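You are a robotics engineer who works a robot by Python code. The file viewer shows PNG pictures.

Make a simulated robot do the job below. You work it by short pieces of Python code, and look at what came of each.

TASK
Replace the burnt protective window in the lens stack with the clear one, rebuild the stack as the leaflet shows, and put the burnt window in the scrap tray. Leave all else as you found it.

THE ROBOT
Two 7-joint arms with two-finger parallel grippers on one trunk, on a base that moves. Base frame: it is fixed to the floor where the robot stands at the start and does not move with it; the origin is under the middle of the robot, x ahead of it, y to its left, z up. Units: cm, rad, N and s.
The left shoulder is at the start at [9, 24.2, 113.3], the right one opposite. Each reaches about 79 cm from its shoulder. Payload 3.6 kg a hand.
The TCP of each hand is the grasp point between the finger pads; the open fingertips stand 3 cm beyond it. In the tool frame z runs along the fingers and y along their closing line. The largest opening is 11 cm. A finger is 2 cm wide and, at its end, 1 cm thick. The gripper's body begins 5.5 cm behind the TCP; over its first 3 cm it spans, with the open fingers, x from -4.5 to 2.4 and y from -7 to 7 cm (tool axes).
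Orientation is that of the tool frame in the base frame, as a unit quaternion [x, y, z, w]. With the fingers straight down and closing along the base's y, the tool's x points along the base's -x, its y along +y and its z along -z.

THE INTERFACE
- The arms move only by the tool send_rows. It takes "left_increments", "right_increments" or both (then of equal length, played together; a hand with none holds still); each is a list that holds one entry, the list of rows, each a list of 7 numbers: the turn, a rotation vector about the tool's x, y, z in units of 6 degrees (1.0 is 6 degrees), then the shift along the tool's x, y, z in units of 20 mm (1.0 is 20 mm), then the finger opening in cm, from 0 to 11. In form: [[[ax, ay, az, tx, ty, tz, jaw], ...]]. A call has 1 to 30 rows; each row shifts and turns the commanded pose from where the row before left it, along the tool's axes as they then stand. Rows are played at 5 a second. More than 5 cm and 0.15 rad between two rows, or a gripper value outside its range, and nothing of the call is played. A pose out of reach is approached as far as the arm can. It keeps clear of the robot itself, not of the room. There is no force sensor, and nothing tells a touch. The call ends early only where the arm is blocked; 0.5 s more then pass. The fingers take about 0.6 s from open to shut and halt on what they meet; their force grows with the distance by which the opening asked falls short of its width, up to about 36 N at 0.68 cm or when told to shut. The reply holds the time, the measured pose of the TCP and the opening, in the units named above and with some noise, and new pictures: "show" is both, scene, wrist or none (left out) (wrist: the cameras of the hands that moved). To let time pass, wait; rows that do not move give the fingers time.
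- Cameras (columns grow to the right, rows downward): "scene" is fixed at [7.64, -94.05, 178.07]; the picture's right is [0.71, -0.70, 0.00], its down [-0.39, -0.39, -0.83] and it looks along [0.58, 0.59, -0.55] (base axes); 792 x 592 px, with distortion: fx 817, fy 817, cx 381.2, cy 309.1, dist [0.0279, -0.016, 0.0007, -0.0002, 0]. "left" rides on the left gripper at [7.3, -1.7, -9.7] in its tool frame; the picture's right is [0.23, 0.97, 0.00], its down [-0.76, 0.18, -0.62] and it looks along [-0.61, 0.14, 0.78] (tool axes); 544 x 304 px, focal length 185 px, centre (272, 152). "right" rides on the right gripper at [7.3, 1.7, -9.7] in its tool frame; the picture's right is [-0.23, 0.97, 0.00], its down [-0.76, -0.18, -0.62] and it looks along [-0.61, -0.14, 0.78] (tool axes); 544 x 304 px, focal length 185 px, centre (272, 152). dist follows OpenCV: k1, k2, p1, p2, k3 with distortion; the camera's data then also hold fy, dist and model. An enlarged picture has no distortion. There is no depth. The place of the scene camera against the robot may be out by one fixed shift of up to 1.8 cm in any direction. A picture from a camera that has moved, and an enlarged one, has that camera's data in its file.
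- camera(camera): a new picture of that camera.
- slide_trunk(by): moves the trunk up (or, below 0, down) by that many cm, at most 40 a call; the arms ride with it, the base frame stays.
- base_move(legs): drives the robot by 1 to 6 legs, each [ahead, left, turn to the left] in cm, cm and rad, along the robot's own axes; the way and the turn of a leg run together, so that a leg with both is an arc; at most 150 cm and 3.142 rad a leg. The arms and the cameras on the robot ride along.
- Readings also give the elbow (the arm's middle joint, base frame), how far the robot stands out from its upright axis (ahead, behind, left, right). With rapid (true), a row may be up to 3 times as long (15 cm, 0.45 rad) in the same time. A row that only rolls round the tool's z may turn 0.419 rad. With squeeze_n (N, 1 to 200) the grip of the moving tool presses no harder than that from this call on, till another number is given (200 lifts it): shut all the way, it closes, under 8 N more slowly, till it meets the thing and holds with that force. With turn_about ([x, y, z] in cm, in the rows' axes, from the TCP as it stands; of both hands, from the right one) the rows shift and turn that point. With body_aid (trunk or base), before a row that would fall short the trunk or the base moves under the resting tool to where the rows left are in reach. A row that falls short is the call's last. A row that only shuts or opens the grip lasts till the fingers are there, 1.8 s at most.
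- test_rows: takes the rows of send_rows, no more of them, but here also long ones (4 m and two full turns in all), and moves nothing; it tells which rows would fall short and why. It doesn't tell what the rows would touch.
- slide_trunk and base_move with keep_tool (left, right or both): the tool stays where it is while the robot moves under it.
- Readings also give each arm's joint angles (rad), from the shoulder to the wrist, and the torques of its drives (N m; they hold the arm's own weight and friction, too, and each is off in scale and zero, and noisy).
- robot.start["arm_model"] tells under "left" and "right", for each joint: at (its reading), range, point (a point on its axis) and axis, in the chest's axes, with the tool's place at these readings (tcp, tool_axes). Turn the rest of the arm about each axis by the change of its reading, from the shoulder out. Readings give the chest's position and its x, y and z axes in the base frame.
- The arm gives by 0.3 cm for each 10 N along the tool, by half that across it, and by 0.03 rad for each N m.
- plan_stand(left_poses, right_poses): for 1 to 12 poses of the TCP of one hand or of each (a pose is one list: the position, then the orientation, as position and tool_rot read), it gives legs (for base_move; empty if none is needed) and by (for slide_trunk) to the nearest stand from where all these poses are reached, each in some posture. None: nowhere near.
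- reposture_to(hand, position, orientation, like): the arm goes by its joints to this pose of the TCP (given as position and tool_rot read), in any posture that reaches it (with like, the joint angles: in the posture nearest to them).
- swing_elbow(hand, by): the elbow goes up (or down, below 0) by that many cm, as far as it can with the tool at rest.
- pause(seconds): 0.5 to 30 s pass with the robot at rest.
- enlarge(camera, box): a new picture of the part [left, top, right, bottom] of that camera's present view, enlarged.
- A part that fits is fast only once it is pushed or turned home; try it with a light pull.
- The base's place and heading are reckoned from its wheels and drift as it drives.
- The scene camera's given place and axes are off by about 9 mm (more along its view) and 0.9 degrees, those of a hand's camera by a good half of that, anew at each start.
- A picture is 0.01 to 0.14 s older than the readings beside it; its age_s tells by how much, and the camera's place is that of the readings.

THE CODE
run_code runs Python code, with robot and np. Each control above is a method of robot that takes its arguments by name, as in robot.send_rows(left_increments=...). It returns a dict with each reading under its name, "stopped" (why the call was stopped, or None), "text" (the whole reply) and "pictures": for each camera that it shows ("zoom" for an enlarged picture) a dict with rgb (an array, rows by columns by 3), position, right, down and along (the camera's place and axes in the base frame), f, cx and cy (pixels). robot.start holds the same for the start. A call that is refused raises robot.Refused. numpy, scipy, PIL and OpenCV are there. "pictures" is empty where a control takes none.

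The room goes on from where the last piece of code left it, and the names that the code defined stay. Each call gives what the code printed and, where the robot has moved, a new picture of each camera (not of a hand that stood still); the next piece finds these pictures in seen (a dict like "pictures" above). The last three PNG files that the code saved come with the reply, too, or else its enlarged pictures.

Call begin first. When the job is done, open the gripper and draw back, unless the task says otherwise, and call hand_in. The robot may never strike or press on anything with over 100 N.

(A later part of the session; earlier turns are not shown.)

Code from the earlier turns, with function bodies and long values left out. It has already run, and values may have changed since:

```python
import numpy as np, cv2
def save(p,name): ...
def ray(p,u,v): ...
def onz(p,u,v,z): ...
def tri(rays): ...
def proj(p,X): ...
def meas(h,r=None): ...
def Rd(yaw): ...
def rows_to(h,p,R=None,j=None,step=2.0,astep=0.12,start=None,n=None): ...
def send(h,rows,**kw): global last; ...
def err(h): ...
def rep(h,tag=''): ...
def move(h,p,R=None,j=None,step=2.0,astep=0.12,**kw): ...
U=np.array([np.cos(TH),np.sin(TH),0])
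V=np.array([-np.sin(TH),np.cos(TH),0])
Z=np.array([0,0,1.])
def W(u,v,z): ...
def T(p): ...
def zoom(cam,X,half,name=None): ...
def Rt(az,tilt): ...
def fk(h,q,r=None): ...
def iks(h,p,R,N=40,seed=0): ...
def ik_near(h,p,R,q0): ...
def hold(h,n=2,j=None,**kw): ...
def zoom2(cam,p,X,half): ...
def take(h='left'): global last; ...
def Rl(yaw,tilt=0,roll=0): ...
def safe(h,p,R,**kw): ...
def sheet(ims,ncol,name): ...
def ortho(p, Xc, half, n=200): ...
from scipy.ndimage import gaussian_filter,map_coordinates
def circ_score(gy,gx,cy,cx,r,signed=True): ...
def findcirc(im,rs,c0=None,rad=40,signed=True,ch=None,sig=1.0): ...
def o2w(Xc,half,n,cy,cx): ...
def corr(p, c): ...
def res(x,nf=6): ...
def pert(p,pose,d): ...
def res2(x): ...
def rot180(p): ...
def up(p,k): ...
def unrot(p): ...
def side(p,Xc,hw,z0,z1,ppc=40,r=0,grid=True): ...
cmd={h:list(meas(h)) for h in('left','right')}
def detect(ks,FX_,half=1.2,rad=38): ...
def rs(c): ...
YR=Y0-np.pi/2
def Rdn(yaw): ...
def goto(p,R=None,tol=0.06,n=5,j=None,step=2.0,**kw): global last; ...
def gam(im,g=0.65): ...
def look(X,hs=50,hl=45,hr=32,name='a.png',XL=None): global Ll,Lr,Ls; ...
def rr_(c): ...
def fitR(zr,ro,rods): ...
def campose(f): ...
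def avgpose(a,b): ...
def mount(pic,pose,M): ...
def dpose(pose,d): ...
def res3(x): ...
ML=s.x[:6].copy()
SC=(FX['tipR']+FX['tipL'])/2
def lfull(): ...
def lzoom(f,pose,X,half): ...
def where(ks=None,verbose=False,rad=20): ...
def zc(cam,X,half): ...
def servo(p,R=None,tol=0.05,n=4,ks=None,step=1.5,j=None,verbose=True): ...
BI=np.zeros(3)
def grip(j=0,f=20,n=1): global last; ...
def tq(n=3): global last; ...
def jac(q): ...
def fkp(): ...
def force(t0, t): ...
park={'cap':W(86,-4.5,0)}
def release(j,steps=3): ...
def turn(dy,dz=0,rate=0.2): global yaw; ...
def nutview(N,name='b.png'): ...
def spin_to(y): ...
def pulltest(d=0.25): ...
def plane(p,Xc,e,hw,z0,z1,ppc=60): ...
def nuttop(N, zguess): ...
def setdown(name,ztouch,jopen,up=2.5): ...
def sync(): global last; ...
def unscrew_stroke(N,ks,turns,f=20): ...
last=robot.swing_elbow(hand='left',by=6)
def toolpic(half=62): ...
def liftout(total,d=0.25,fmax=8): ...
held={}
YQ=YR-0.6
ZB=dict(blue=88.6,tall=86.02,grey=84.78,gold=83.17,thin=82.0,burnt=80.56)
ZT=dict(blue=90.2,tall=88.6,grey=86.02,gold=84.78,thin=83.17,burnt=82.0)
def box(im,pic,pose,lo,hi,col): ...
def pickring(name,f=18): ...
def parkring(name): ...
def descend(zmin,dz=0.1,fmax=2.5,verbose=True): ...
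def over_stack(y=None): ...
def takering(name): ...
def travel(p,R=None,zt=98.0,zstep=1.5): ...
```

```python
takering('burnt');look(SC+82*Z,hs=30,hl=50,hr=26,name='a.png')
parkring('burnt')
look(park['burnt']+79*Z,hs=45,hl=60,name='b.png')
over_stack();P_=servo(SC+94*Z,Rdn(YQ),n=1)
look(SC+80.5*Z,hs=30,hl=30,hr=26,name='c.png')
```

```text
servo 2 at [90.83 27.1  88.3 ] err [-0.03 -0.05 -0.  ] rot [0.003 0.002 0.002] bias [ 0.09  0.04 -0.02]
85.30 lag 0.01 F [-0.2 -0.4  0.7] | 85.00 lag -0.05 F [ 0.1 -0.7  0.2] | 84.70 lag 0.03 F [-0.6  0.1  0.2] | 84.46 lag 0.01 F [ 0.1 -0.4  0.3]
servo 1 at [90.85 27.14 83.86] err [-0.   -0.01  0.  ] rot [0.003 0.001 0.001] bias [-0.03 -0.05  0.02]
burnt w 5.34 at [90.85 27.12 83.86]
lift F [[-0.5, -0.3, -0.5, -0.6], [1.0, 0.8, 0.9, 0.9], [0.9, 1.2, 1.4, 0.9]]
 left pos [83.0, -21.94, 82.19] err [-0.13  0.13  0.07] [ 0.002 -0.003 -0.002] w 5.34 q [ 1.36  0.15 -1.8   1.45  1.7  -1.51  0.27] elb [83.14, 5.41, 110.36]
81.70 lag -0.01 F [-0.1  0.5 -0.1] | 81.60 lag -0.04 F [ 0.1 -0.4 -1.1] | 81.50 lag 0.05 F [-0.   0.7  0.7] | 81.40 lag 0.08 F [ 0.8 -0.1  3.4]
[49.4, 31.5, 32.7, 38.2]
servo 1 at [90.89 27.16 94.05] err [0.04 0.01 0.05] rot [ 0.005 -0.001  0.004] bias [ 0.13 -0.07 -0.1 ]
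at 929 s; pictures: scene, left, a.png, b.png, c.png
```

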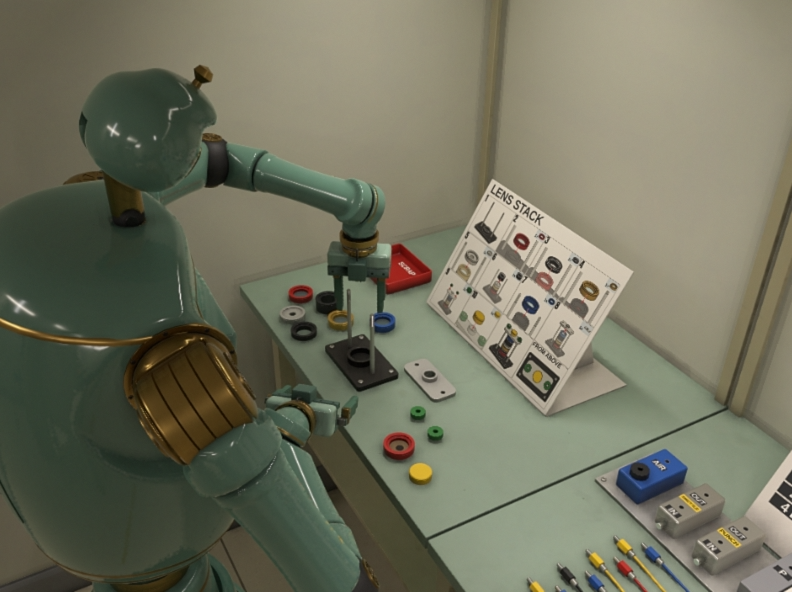

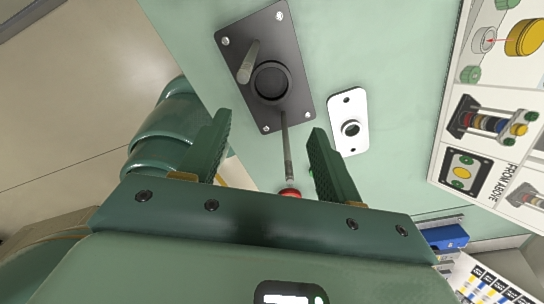

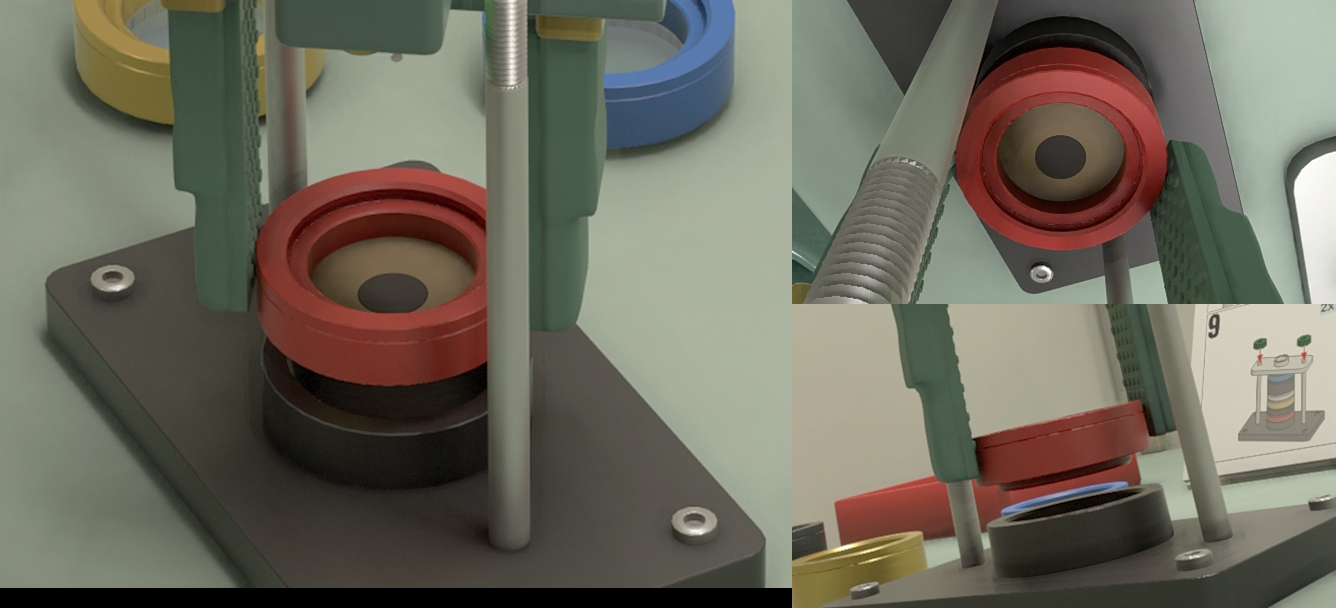

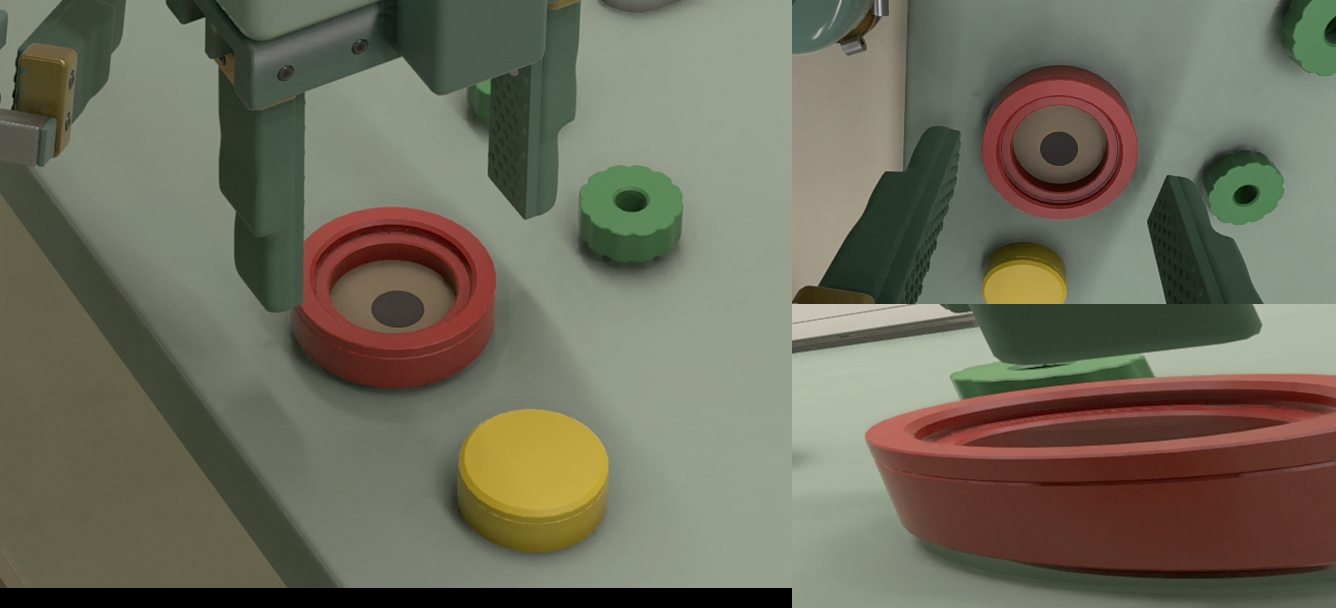

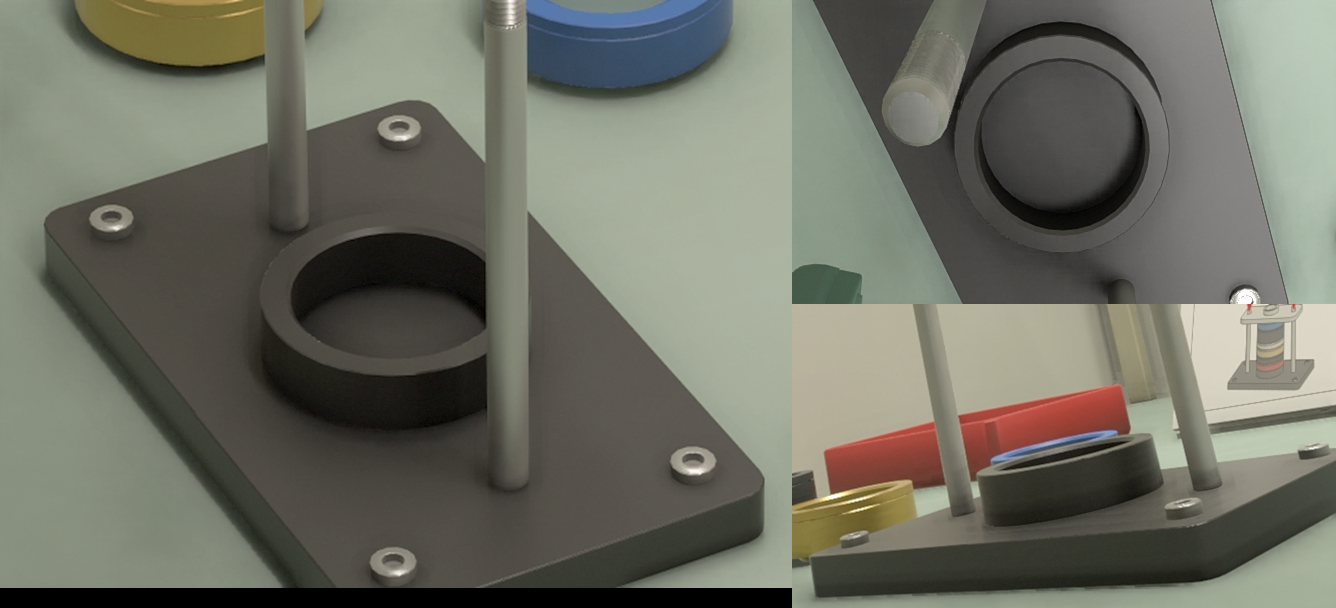

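```python
def ringfit(pic,Xg,radii=(2.67,2.18),half=3.4,rad=0.5,n=340,ax=None):
    # centre of concentric circles in a level plane through Xg
    e1,e2=ax or (U,V)
    a=np.linspace(half,-half,n);uu,vv=np.meshgrid(a,a,indexing='ij')
    m=proj(pic,Xg+uu[...,None]*e1+vv[...,None]*e2).astype(np.float32)-.5
    im=cv2.remap(np.asarray(pic['rgb']).astype(np.uint8),m[...,0],m[...,1],cv2.INTER_CUBIC,borderMode=cv2.BORDER_REPLICATE)
    k=(n-1)/2/half;g=np.log(10+im.astype(float));G=[(gaussian_filter(g[...,c],1.0,order=(1,0)),gaussian_filter(g[...,c],1.0,order=(0,1))) for c in range(3)]
    an=np.linspace(0,2*np.pi,120,endpoint=False);s_,c_=np.sin(an),np.cos(an)
    def sc(cy,cx,scale):
        tot=0
        for r in radii:
            yy=cy[...,None]+r*scale*k*s_;xx=cx[...,None]+r*scale*k*c_
            v=sum((map_coordinates(gy,[yy,xx],order=1)*s_+map_coordinates(gx,[yy,xx],order=1)*c_)**2 for gy,gx in G)
            tot=tot+(v**0.25).mean(-1)
        return tot
    c0=((n-1)/2,(n-1)/2)
    for st,ra,scs in((1.5,rad*k,(0.99,1,1.01)),(0.3,2.1,np.arange(.98,1.021,.004))):
        cy,cx=np.meshgrid(c0[0]+np.arange(-ra,ra+.01,st),c0[1]+np.arange(-ra,ra+.01,st),indexing='ij');best=None
        for q in scs:
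            S=sc(cy,cx,q);i=np.unravel_index(S.argmax(),S.shape)
            if best is None or S[i]>best[0]: best=(S[i],cy[i],cx[i],q)
        c0=best[1:3]
    im=gam(im).copy()
    for r in radii:
        for t in np.arange(0,360,30): cv2.ellipse(im,(int(c0[1]*16),int(c0[0]*16)),(int(r*best[3]*k*16),)*2,0,t,t+10,(255,255,0),1,cv2.LINE_AA,4)
    return Xg+(half-c0[0]/k)*e1+(half-c0[1]/k)*e2,best[3],im
def seering(X,pose=None,radii=(2.67,2.18),half=45,**kw):
    f,p_=lfull();pose=pose or p_;z_=lzoom(mount(f,pose,ML),pose,X,half);c,sc,im=ringfit(z_,X,radii,**kw);return c,sc,im,pose
TX=(np.array([0,-1.,0]),np.array([1.,0,0]))
def heldring(ztop,pic=None,radii=(2.67,2.18),**kw):
    return ringfit(pic or toolpic(45),np.array([0,0,ztop]),radii,ax=TX,**kw)
ims=[]
c,sc,im,_=seering(SC+80.56*Z,where(),radii=(2.67,2.13),half=35);ims.append(im);print('collar',T(c-SC),sc)
for n in ('blue','tall','grey','gold','thin','burnt'):
    P_=held[n]['pose'];c,sc,im=heldring(P_[0][2]-ZT[n],held[n]['pic']);ims.append(im);print(n,np.round(c,3),round(sc,3),T(P_[0]+P_[1].apply(c)-SC))
sheet(ims,4,'a.png')
park['new']=W(89.7,54.75,0)
travel(W(91,43,98)+BI);move('left',cmd['left'][0],Rdn(YR))
for p in (W(91,45,91),W(90.5,49,88),W(90,52,87),W(89.7,54.75,86)):
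    safe('left',p+BI,Rdn(YR));print(T(p),last['stands out'])
    if last['stands out'][2]>62.3: break
look(park['new']+79.6*Z,hs=45,hl=45,name='b.png')
```

```text
collar [3.000e-02 1.000e-01 8.056e+01] 0.988
blue [-0.005 -0.013  1.643] 1.0 [5.00e-02 1.00e-02 9.02e+01]
tall [ 0.025 -0.019  0.811] 1.0 [-0.00e+00  4.00e-02  8.86e+01]
grey [ 0.043 -0.013  2.026] 1.0 [3.000e-02 1.000e-01 8.602e+01]
gold [-0.102  0.005  1.735] 1.012 [-1.000e-02 -2.000e-02  8.478e+01]
thin [ 0.049 -0.007  2.092] 1.0 [-1.000e-02  4.000e-02  8.317e+01]
burnt [ 0.043 -0.019  1.862] 1.004 [0.0e+00 3.0e-02 8.2e+01]
[91. 45. 91.] [54.7, 31.5, 57.2, 38.1]
[90.5 49.  88. ] [54.0, 31.5, 57.4, 38.1]
[90. 52. 87.] [53.3, 31.5, 59.6, 38.1]
[89.7  54.75 86.  ] [52.9, 31.5, 62.2, 38.1]
at 938 s; pictures: scene, left, a.png, b.png
```

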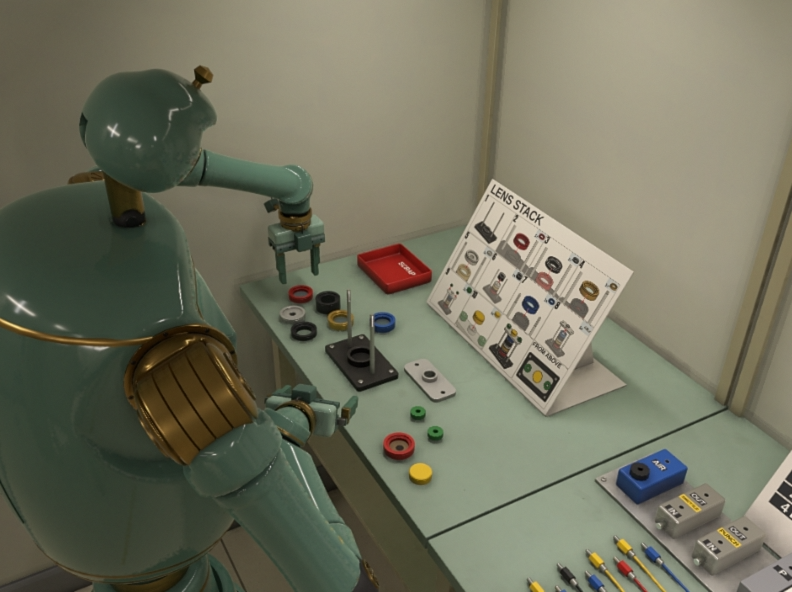

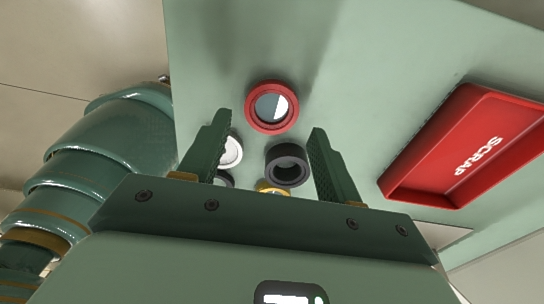

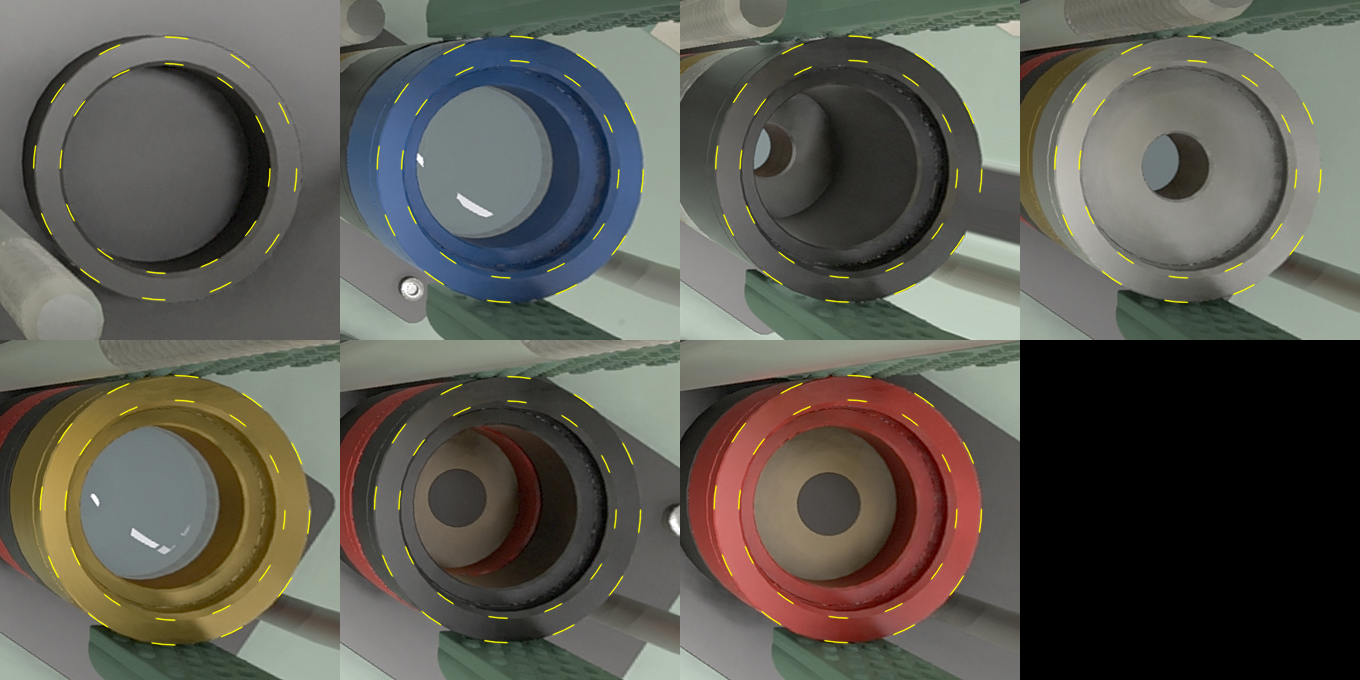

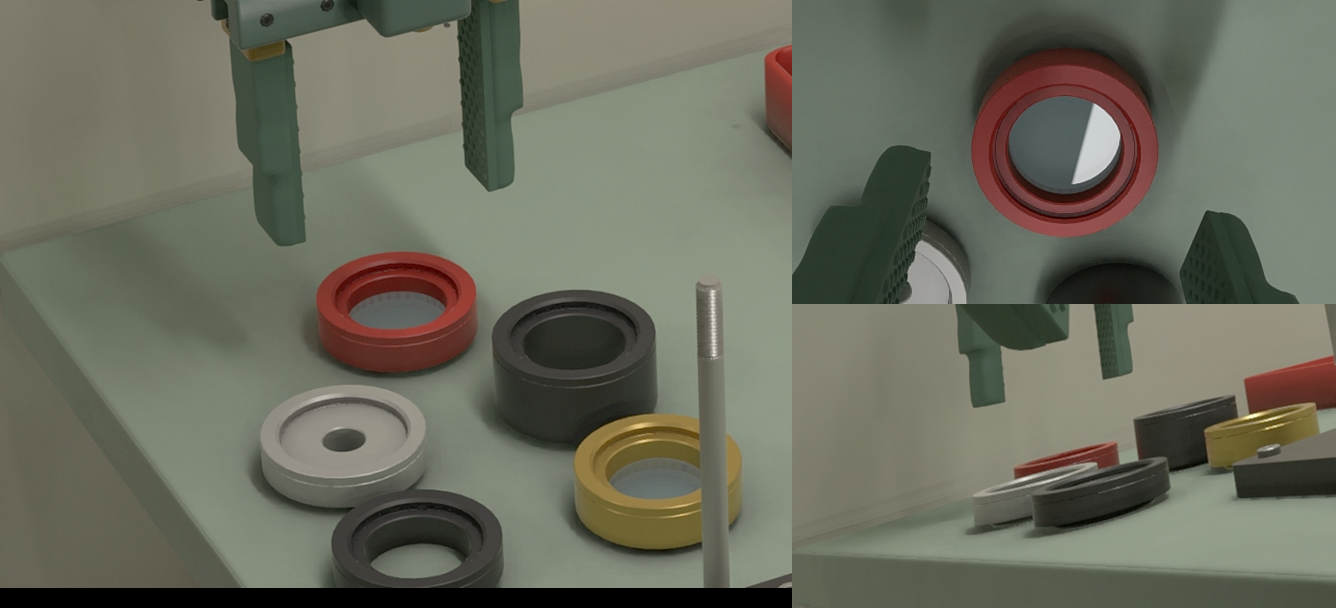

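```python
np.set_printoptions(suppress=True,precision=3)
ZTAB=77.9
HR={n:ZT[n]-ZB[n] for n in ZT}
def fused():
    f,pose=lfull();return pose
def fetchring(name,f=18):
    X=park[name]+(ZTAB+0.3+HR[name])*Z;z=ZTAB+0.3+3.3;ims=[]
    for zz in (z+2.6+max(0,HR[name]-1.6),z,z):
        move('left',np.array([cmd['left'][0][0],cmd['left'][0][1],zz+BI[2]]),Rdn(YR),step=0.8);hold('left',3)
        c,sc,im,pose=seering(X,rad=0.7);d=(c-pose[0])*[1,1,0];ims.append(im)
        print(name,'off',T(d),'scale',round(sc,3),'z',round(pose[0][2],2))
        if np.linalg.norm(d)>1.0: raise RuntimeError('far off')
        X=c
        if np.linalg.norm(d)>0.05: move('left',cmd['left'][0]+d);hold('left',2)
    w=grip(0,f);zg=(fused()[0][2]+cmd['left'][0][2]-BI[2])/2
    move('left',cmd['left'][0]+1.0*Z,step=0.5);hold('left',2)
    zt=zg-X[2];c,sc,im=heldring(zt);ims.append(im)
    print('w',w,'held',c,'scale',sc)
    G[name]=dict(c=c,w=w,dz=zt+HR[name]);return ims
G={}
ims=fetchring('new');sheet(ims,4,'a.png');print(last['stands out'])
```

```text
new off [-0.08 -0.18 -0.  ] scale 1.008 z 84.23
new off [ 0.11 -0.01 -0.  ] scale 1.008 z 81.64
new off [-0.01  0.01 -0.  ] scale 1.004 z 81.59
w 5.23 held [ 0.013 -0.007  1.89 ] scale 1.0
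[52.9, 31.5, 62.0, 38.1]
at 949 s; pictures: scene, left, a.png
```

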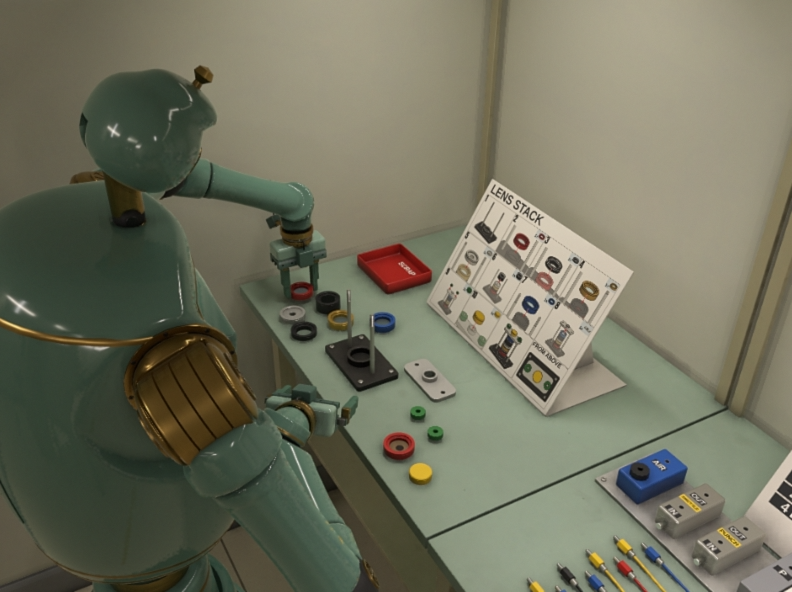

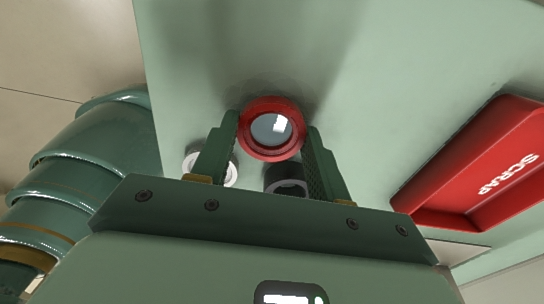

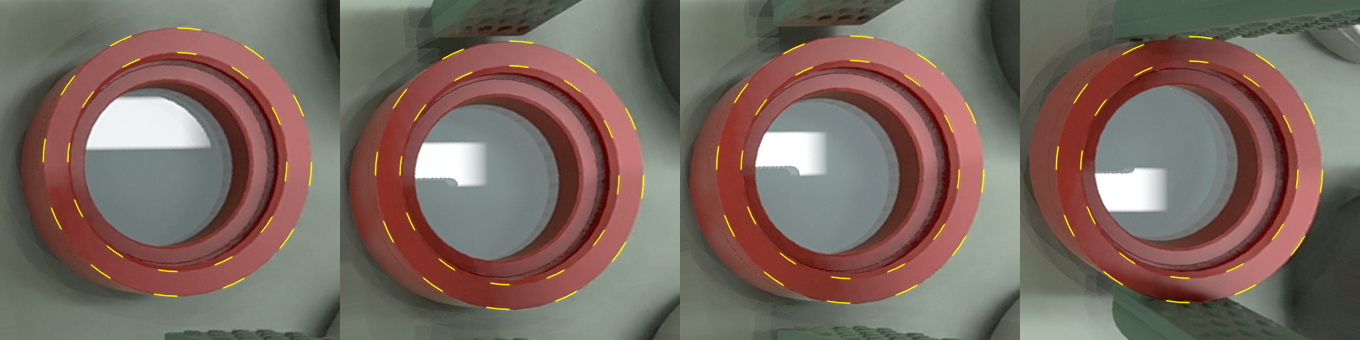

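```python
for p in (W(89.7,54.7,86),W(90,52,87),W(90.5,49,88),W(91,45,91),W(91,43,98)): safe('left',p+BI,Rdn(YR))
SC2=SC+W(0.01,0.04,0)
def approach(name,C_=None):
    C_=SC2 if C_ is None else C_
    over_stack()
    g=G[name];R=Rdn(YQ);c,sc,im=heldring(g['c'][2]);print('held',c,sc,last['left_grip_width']);g['c']=c
    base=C_-R.apply(c)*[1,1,0];zs=ZB[name]+g['dz'];g['base']=base;g['zs']=zs
    servo(base+max(zs+2,88.3)*Z,R,step=1.2,n=1)
    if zs+2<88.3: servo(base+(zs+2)*Z,R,step=0.6,n=1)
    return servo(base+(zs+0.55)*Z,R,step=0.5,n=5,tol=0.045)
def sides(z0,z1,name='b.png',ppc=90):
    zc_=(z0+z1)/2;a=zc('scene',SC+zc_*Z,26);b=zc('right',SC+zc_*Z,26)
    sheet([side(a,SC,3.5,z0,z1,ppc,2.67),side(b,SC,3.5,z0,z1,ppc,2.67)],2,name)
P_=approach('new')
look(SC+81.5*Z,hs=26,hl=50,hr=26,name='a.png');sides(79,83.5)
```

```text
held [ 0.025 -0.007  1.89 ] 1.0 5.23
servo 1 at [90.86 27.13 88.34] err [ 0.   -0.04  0.04] rot [ 0.006 -0.004 -0.004] bias [ 0.18 -0.04 -0.08]
servo 1 at [90.93 27.15 85.85] err [ 0.07 -0.01 -0.04] rot [ 0.007 -0.006 -0.003] bias [ 0.05 -0.01 -0.  ]
servo 1 at [90.89 27.18 84.46] err [0.03 0.02 0.02] rot [ 0.007 -0.004 -0.003] bias [-0.09 -0.06 -0.01]
at 968 s; pictures: scene, left, a.png, b.png
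```

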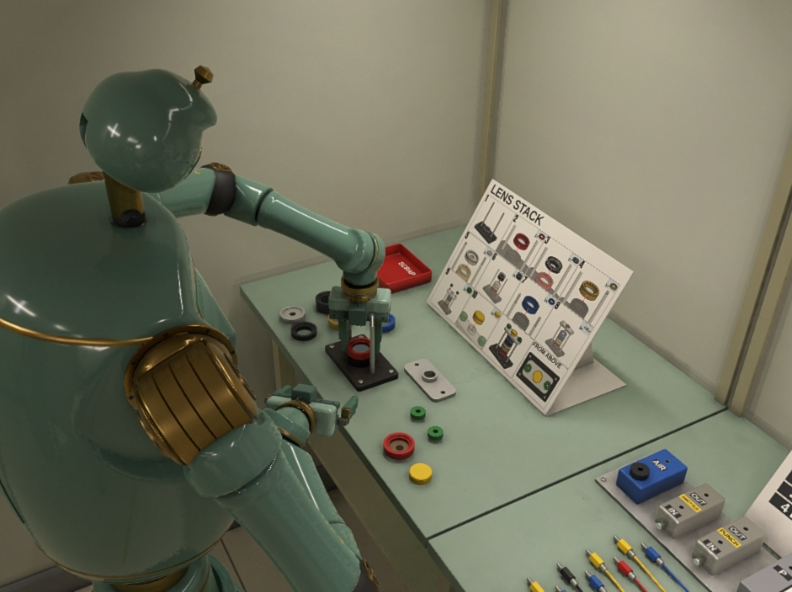

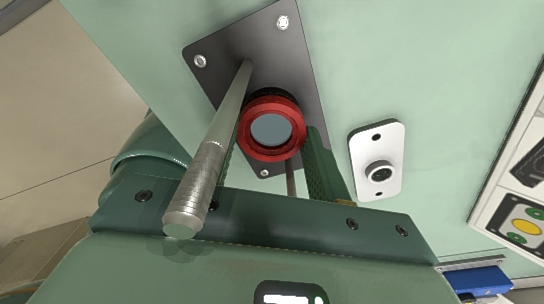

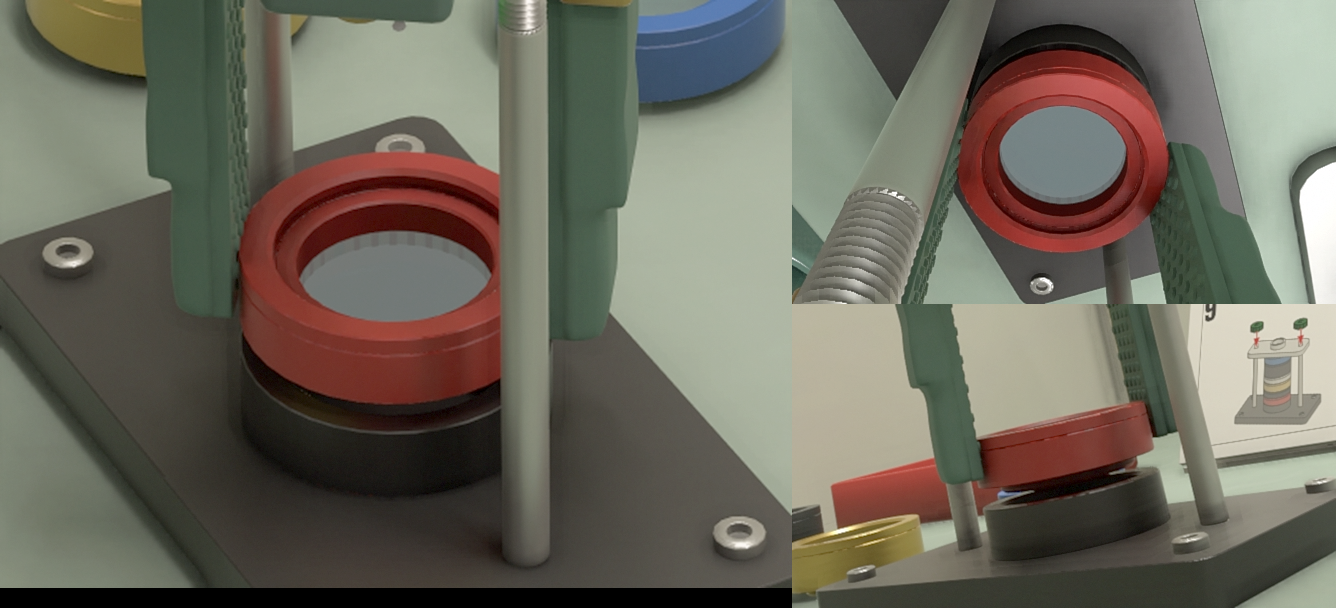

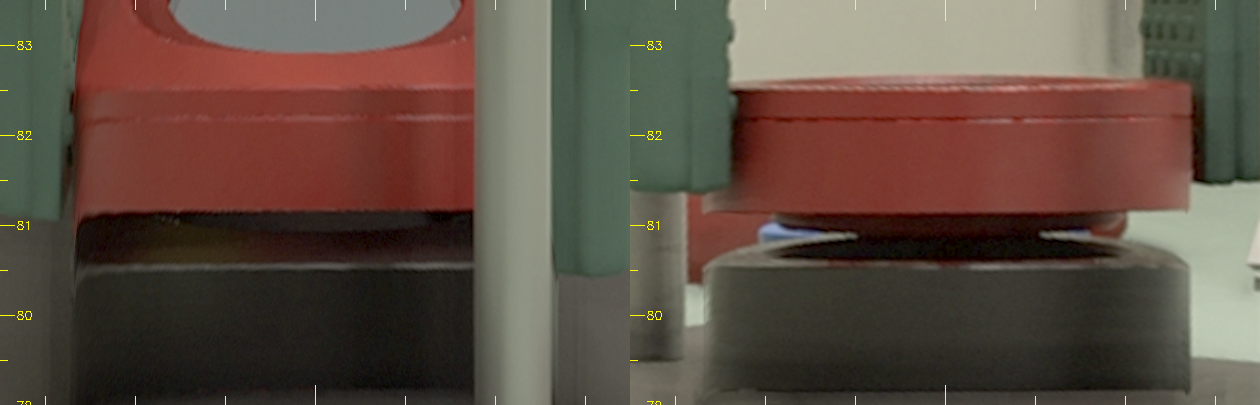

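```python
def seat(name):
    g=G[name];hit=descend(g['zs']-0.35,0.1,fmax=3.5,verbose=2);P_=where()
    print(name,'hit',hit,'z above seat %.2f'%(P_[0][2]-g['zs']),'xy',T(P_[0]-g['base'])[:2])
    return hit and P_[0][2]-g['zs']<0.12
def letgo():
    move('left',cmd['left'][0]+0.08*Z);hold('left',1);release(6.5,4)
    move('left',cmd['left'][0]+2.0*Z,step=0.7);hold('left',1)
ok=seat('new')
if ok: letgo()
look(SC+81.5*Z,hs=26,hl=50,hr=26,name='a.png');sides(79,83.5)
```

```text
84.26 lag -0.01 F [0.2 0.2 0.1] | 84.16 lag -0.09 F [-0.2  0.1  0.8] | 84.06 lag -0.11 F [0.2 0.2 0.2] | 83.96 lag -0.08 F [ 0.4 -0.   0.9] | 83.86 lag -0.09 F [0.8 0.5 1.1] | 83.76 lag 0.01 F [1.  0.8 1.3] | 83.66 lag 0.19 F [ 1.3 -0.3  3.7]
new hit True z above seat -0.02 xy [-0.05 -0.  ]
at 981 s; pictures: scene, left, a.png, b.png
```

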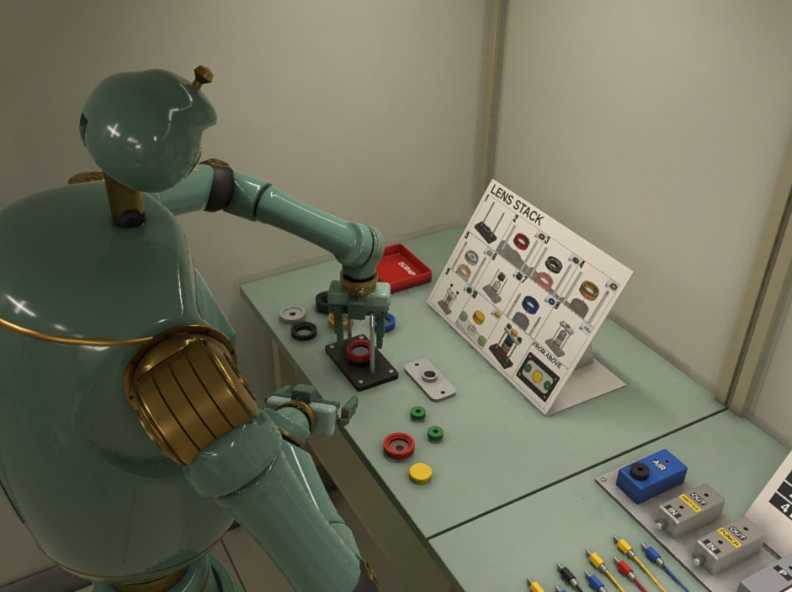

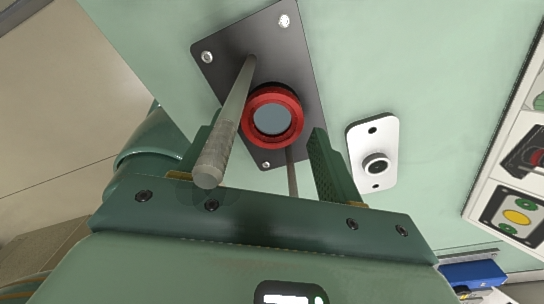

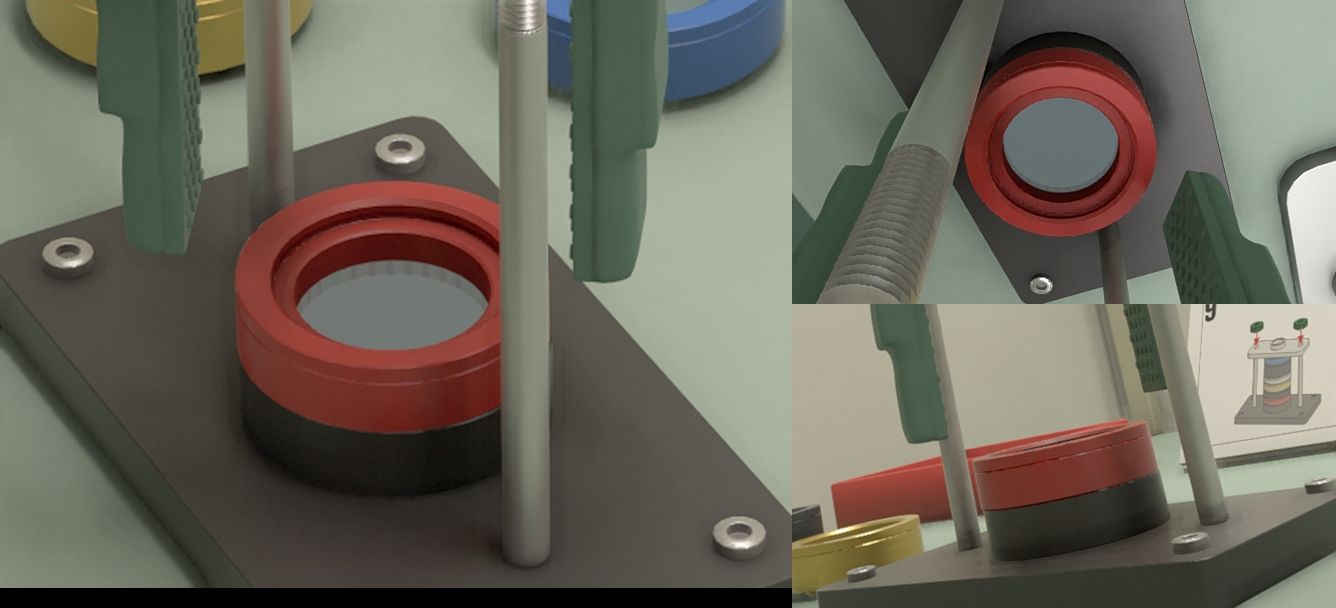

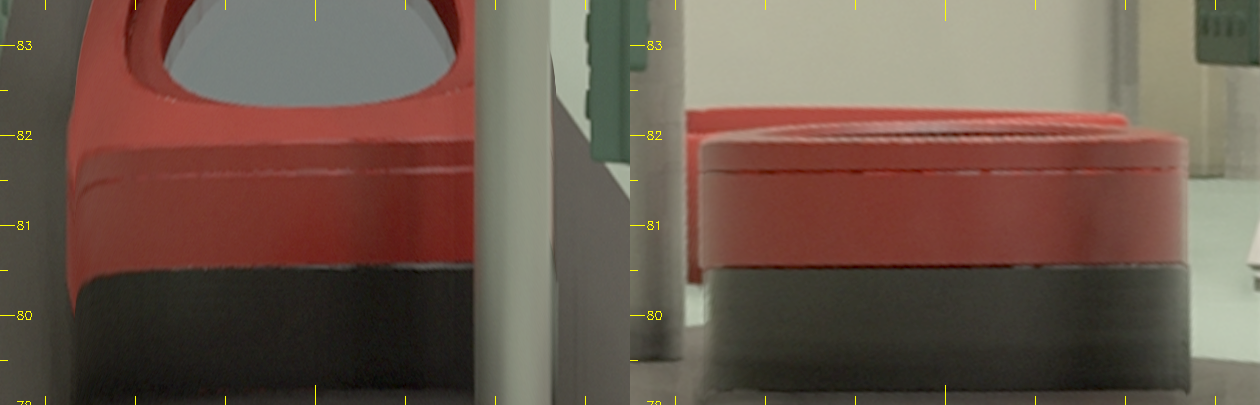

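```python
def centre_of(name):
    P_=where();c,sc,im,_=seering(SC+ZT[name]*Z,P_,half=45);print(name,'centre',T(c-SC2)[:2],'scale',round(sc,3));return c,im
def finetune(name,tol=0.035,n=6):
    # part is in its seat and still held: ease off, shift sideways, set down again
    g=G[name]
    for i in range(n):
        P_=where();e=(g['base']-P_[0])*[1,1,0]
        if np.linalg.norm(e)<tol: break
        move('left',cmd['left'][0]+0.9*e+(0.15*Z if i==0 else 0));hold('left',3)
    print(name,'tuned',i,T(P_[0]-g['base'])[:2],'z above seat %.2f'%(P_[0][2]-g['zs']))
    return P_
c,im=centre_of('new')
servo(c*[1,1,0]+G['new']['zs']*Z,Rdn(YQ),step=0.5,n=3)
w=grip(0,12);P_=where();cc,sc,im2=heldring(P_[0][2]-ZT['new']);print(w,cc,sc)
G['new'].update(c=cc,zs=P_[0][2],base=SC2-Rdn(YQ).apply(cc)*[1,1,0])
P_=finetune('new')
if P_[0][2]-G['new']['zs']>0.04: move('left',cmd['left'][0]-(P_[0][2]-G['new']['zs'])*Z);hold('left',2)
release(6.5,4);move('left',cmd['left'][0]+2.0*Z,step=0.7);hold('left',1)
c,im3=centre_of('new');sheet([im,im2,im3],3,'a.png');sides(79,83.5)
```

```text
new centre [-0.04  0.02] scale 1.004
servo 1 at [90.83 27.21 83.91] err [0.   0.   0.02] rot [ 0.006 -0.003 -0.003] bias [ 0.01 -0.11 -0.09]
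5.22 [ 0.001 -0.013  1.899] 1.004
new tuned 4 [-0.01  0.01] z above seat 0.08
new centre [ 0.   -0.04] scale 1.004
at 995 s; pictures: scene, a.png, b.png
```

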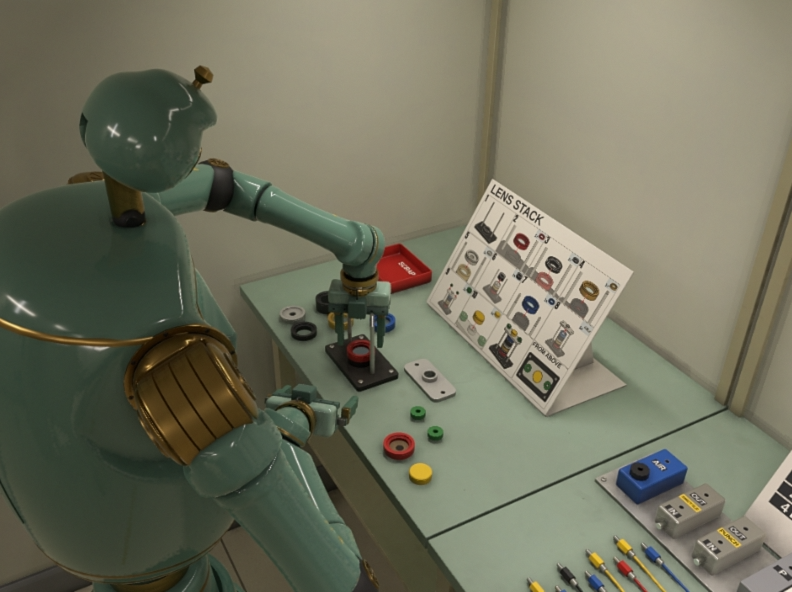

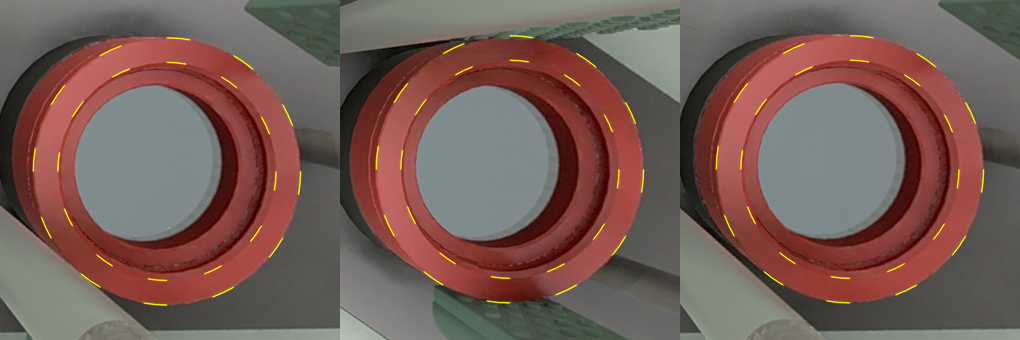

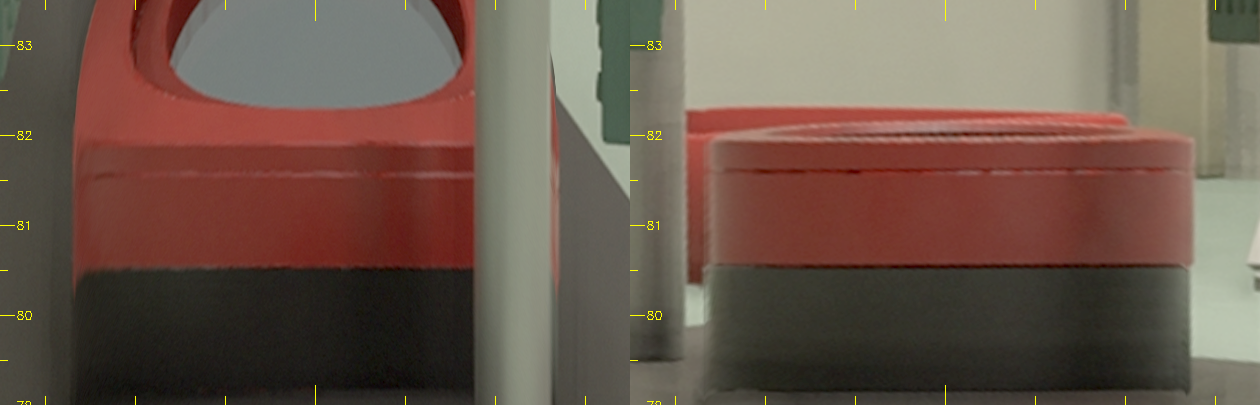

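```python
def finetune(name,tol=0.035,n=6):
    g=G[name];zc_=where()[0][2]
    move('left',cmd['left'][0]+0.22*Z);hold('left',3)
    for i in range(n):
        P_=where();e=(g['base']-P_[0])*[1,1,0];e[2]=np.clip(zc_+0.04-P_[0][2],-0.15,0.1)
        if np.linalg.norm(e[:2])<tol and P_[0][2]-zc_<0.08: break
        if i<n-1: move('left',cmd['left'][0]+0.9*e);hold('left',3)
    print(name,'tuned',i,T(P_[0]-g['base'])[:2],'gap %.2f'%(P_[0][2]-zc_))
    return P_
def putring(name):
    over_stack(YR);hold('left',2,j=6.5)
    travel(park[name]+(85.5+max(0,HR[name]-1.6))*Z+BI)
    ims=fetchring(name)
    approach(name)
    ok=seat(name)
    if ok:
        finetune(name);release(6.5,4);move('left',cmd['left'][0]+(HR[name]+0.6)*Z,step=0.7);hold('left',1)
        c,im=centre_of(name);ims.append(im)
    sheet(ims,5,'a.png');sides(max(79,ZB[name]-4),ZT[name]+1.5)
    return ok
# leave the stack straight up before any turn
print(putring('thin'))
```

```text
thin off [-0.13  0.05 -0.  ] scale 1.012 z 84.15
thin off [ 0.1  -0.08 -0.  ] scale 1.012 z 81.54
thin off [-0.02 -0.06 -0.  ] scale 1.016 z 81.53
w 5.3 held [0.103 0.005 2.116] scale 1.012
held [0.109 0.005 2.116] 1.012 5.3
servo 1 at [90.81 27.06 88.19] err [ 0.01 -0.04 -0.11] rot [ 0.004 -0.005 -0.   ] bias [-0.07  0.03  0.07]
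servo 1 at [90.86 27.1  87.3 ] err [ 0.06 -0.    0.01] rot [ 0.004 -0.004 -0.001] bias [-0.02 -0.06 -0.01]
servo 3 at [90.79 27.08 85.85] err [-0.01 -0.02  0.01] rot [ 0.004 -0.005 -0.   ] bias [-0.02 -0.02  0.01]
85.65 lag 0.03 F [-0.6  0.1  0.7] | 85.55 lag -0.08 F [-0.2  0.  -0. ] | 85.45 lag -0.00 F [ 0.  -0.1  0.3] | 85.35 lag 0.04 F [-0.2  0.1 -0. ] | 85.25 lag 0.04 F [-0.3 -0.   0. ] | 85.15 lag 0.07 F [-0.3  0.   0.8] | 85.05 lag 0.07 F [0.1 0.1 0.8] | 84.95 lag 0.19 F [ 0.6 -0.8  3.3] | 84.94 lag 0.21 F [ 0.4 -0.7  3.6]
thin hit True z above seat -0.11 xy [-0.03 -0.05]
thin tuned 1 [-0.   -0.02] gap 0.04
thin centre [0.03 0.08] scale 1.0
True
at 1052 s; pictures: scene, left, a.png, b.png
```

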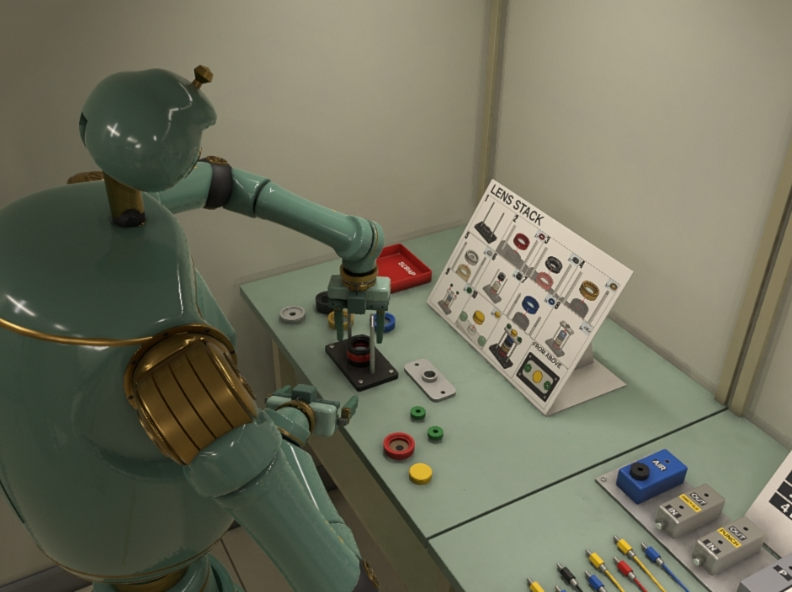

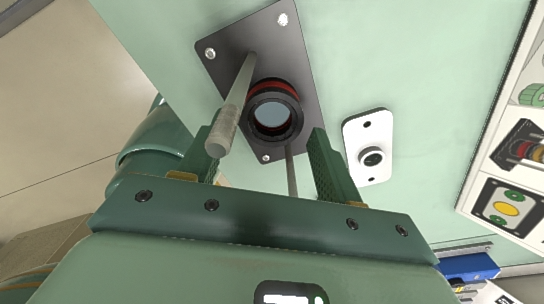

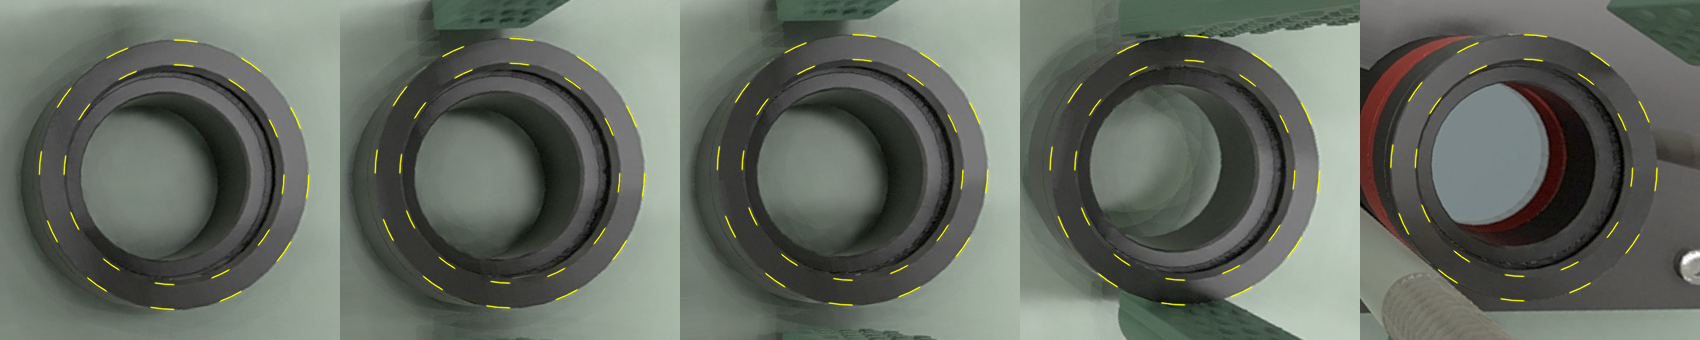

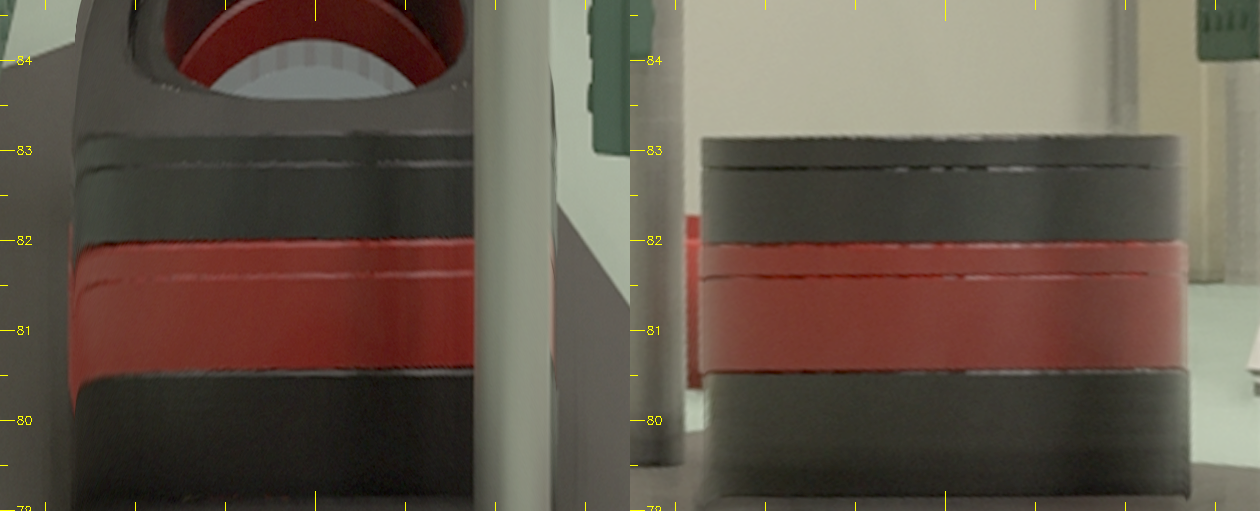

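```python
_ringfit=ringfit
def heldring(ztop,pic=None,radii=(2.67,2.18),**kw):
    pic=pic or toolpic(45);cam=np.array(pic['position'])
    for i in range(2):
        c,sc,im=ringfit(pic,np.array([0,0,ztop]),radii,ax=TX,**kw)
        c=cam+(c-cam)*(1+0.8*(1.002/sc-1));ztop=c[2]
    return c,sc,im
def recentre(name):
    c,im=centre_of(name)
    servo(c*[1,1,0]+(ZB[name]+3.3)*Z,Rdn(YQ),step=0.5,n=3)
    w=grip(0,12);P_=where();cc,sc,im2=ringfit(toolpic(45),np.array([0,0,P_[0][2]-ZT[name]]),ax=TX);print(w,cc,sc)
    G[name].update(c=cc,zs=P_[0][2],base=SC2-Rdn(YQ).apply(cc)*[1,1,0])
    move('left',cmd['left'][0]-0.15*Z);hold('left',1)
    finetune(name);release(6.5,4);move('left',cmd['left'][0]+(HR[name]+0.6)*Z,step=0.7);hold('left',1)
    c,im3=centre_of(name);sheet([im,im2,im3],3,'a.png');sides(max(79,ZB[name]-4),ZT[name]+1.5)
def approach(name,C_=None):
    C_=SC2 if C_ is None else C_
    over_stack()
    g=G[name];R=Rdn(YQ);c,sc,im=heldring(g['c'][2]);print('held',c,sc,last['left_grip_width']);g['c']=c;g['dz']=c[2]+HR[name]
    base=C_-R.apply(c)*[1,1,0];zs=ZB[name]+g['dz'];g['base']=base;g['zs']=zs
    servo(base+max(zs+2,88.3)*Z,R,step=1.2,n=1)
    if zs+2<88.3: servo(base+(zs+2)*Z,R,step=0.6,n=1)
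    return servo(base+(zs+0.55)*Z,R,step=0.5,n=5,tol=0.045)
recentre('thin')
```

```text
thin centre [0.03 0.08] scale 1.0
servo 1 at [90.89 27.32 85.31] err [-0.01  0.05  0.01] rot [ 0.004 -0.003 -0.   ] bias [ 0.03 -0.1  -0.06]
5.33 [-0.06  -0.013  2.142] 1.004
thin tuned 2 [-0.01 -0.03] gap 0.00
thin centre [-0.01 -0.02] scale 1.0
at 1064 s; pictures: scene, a.png, b.png
```

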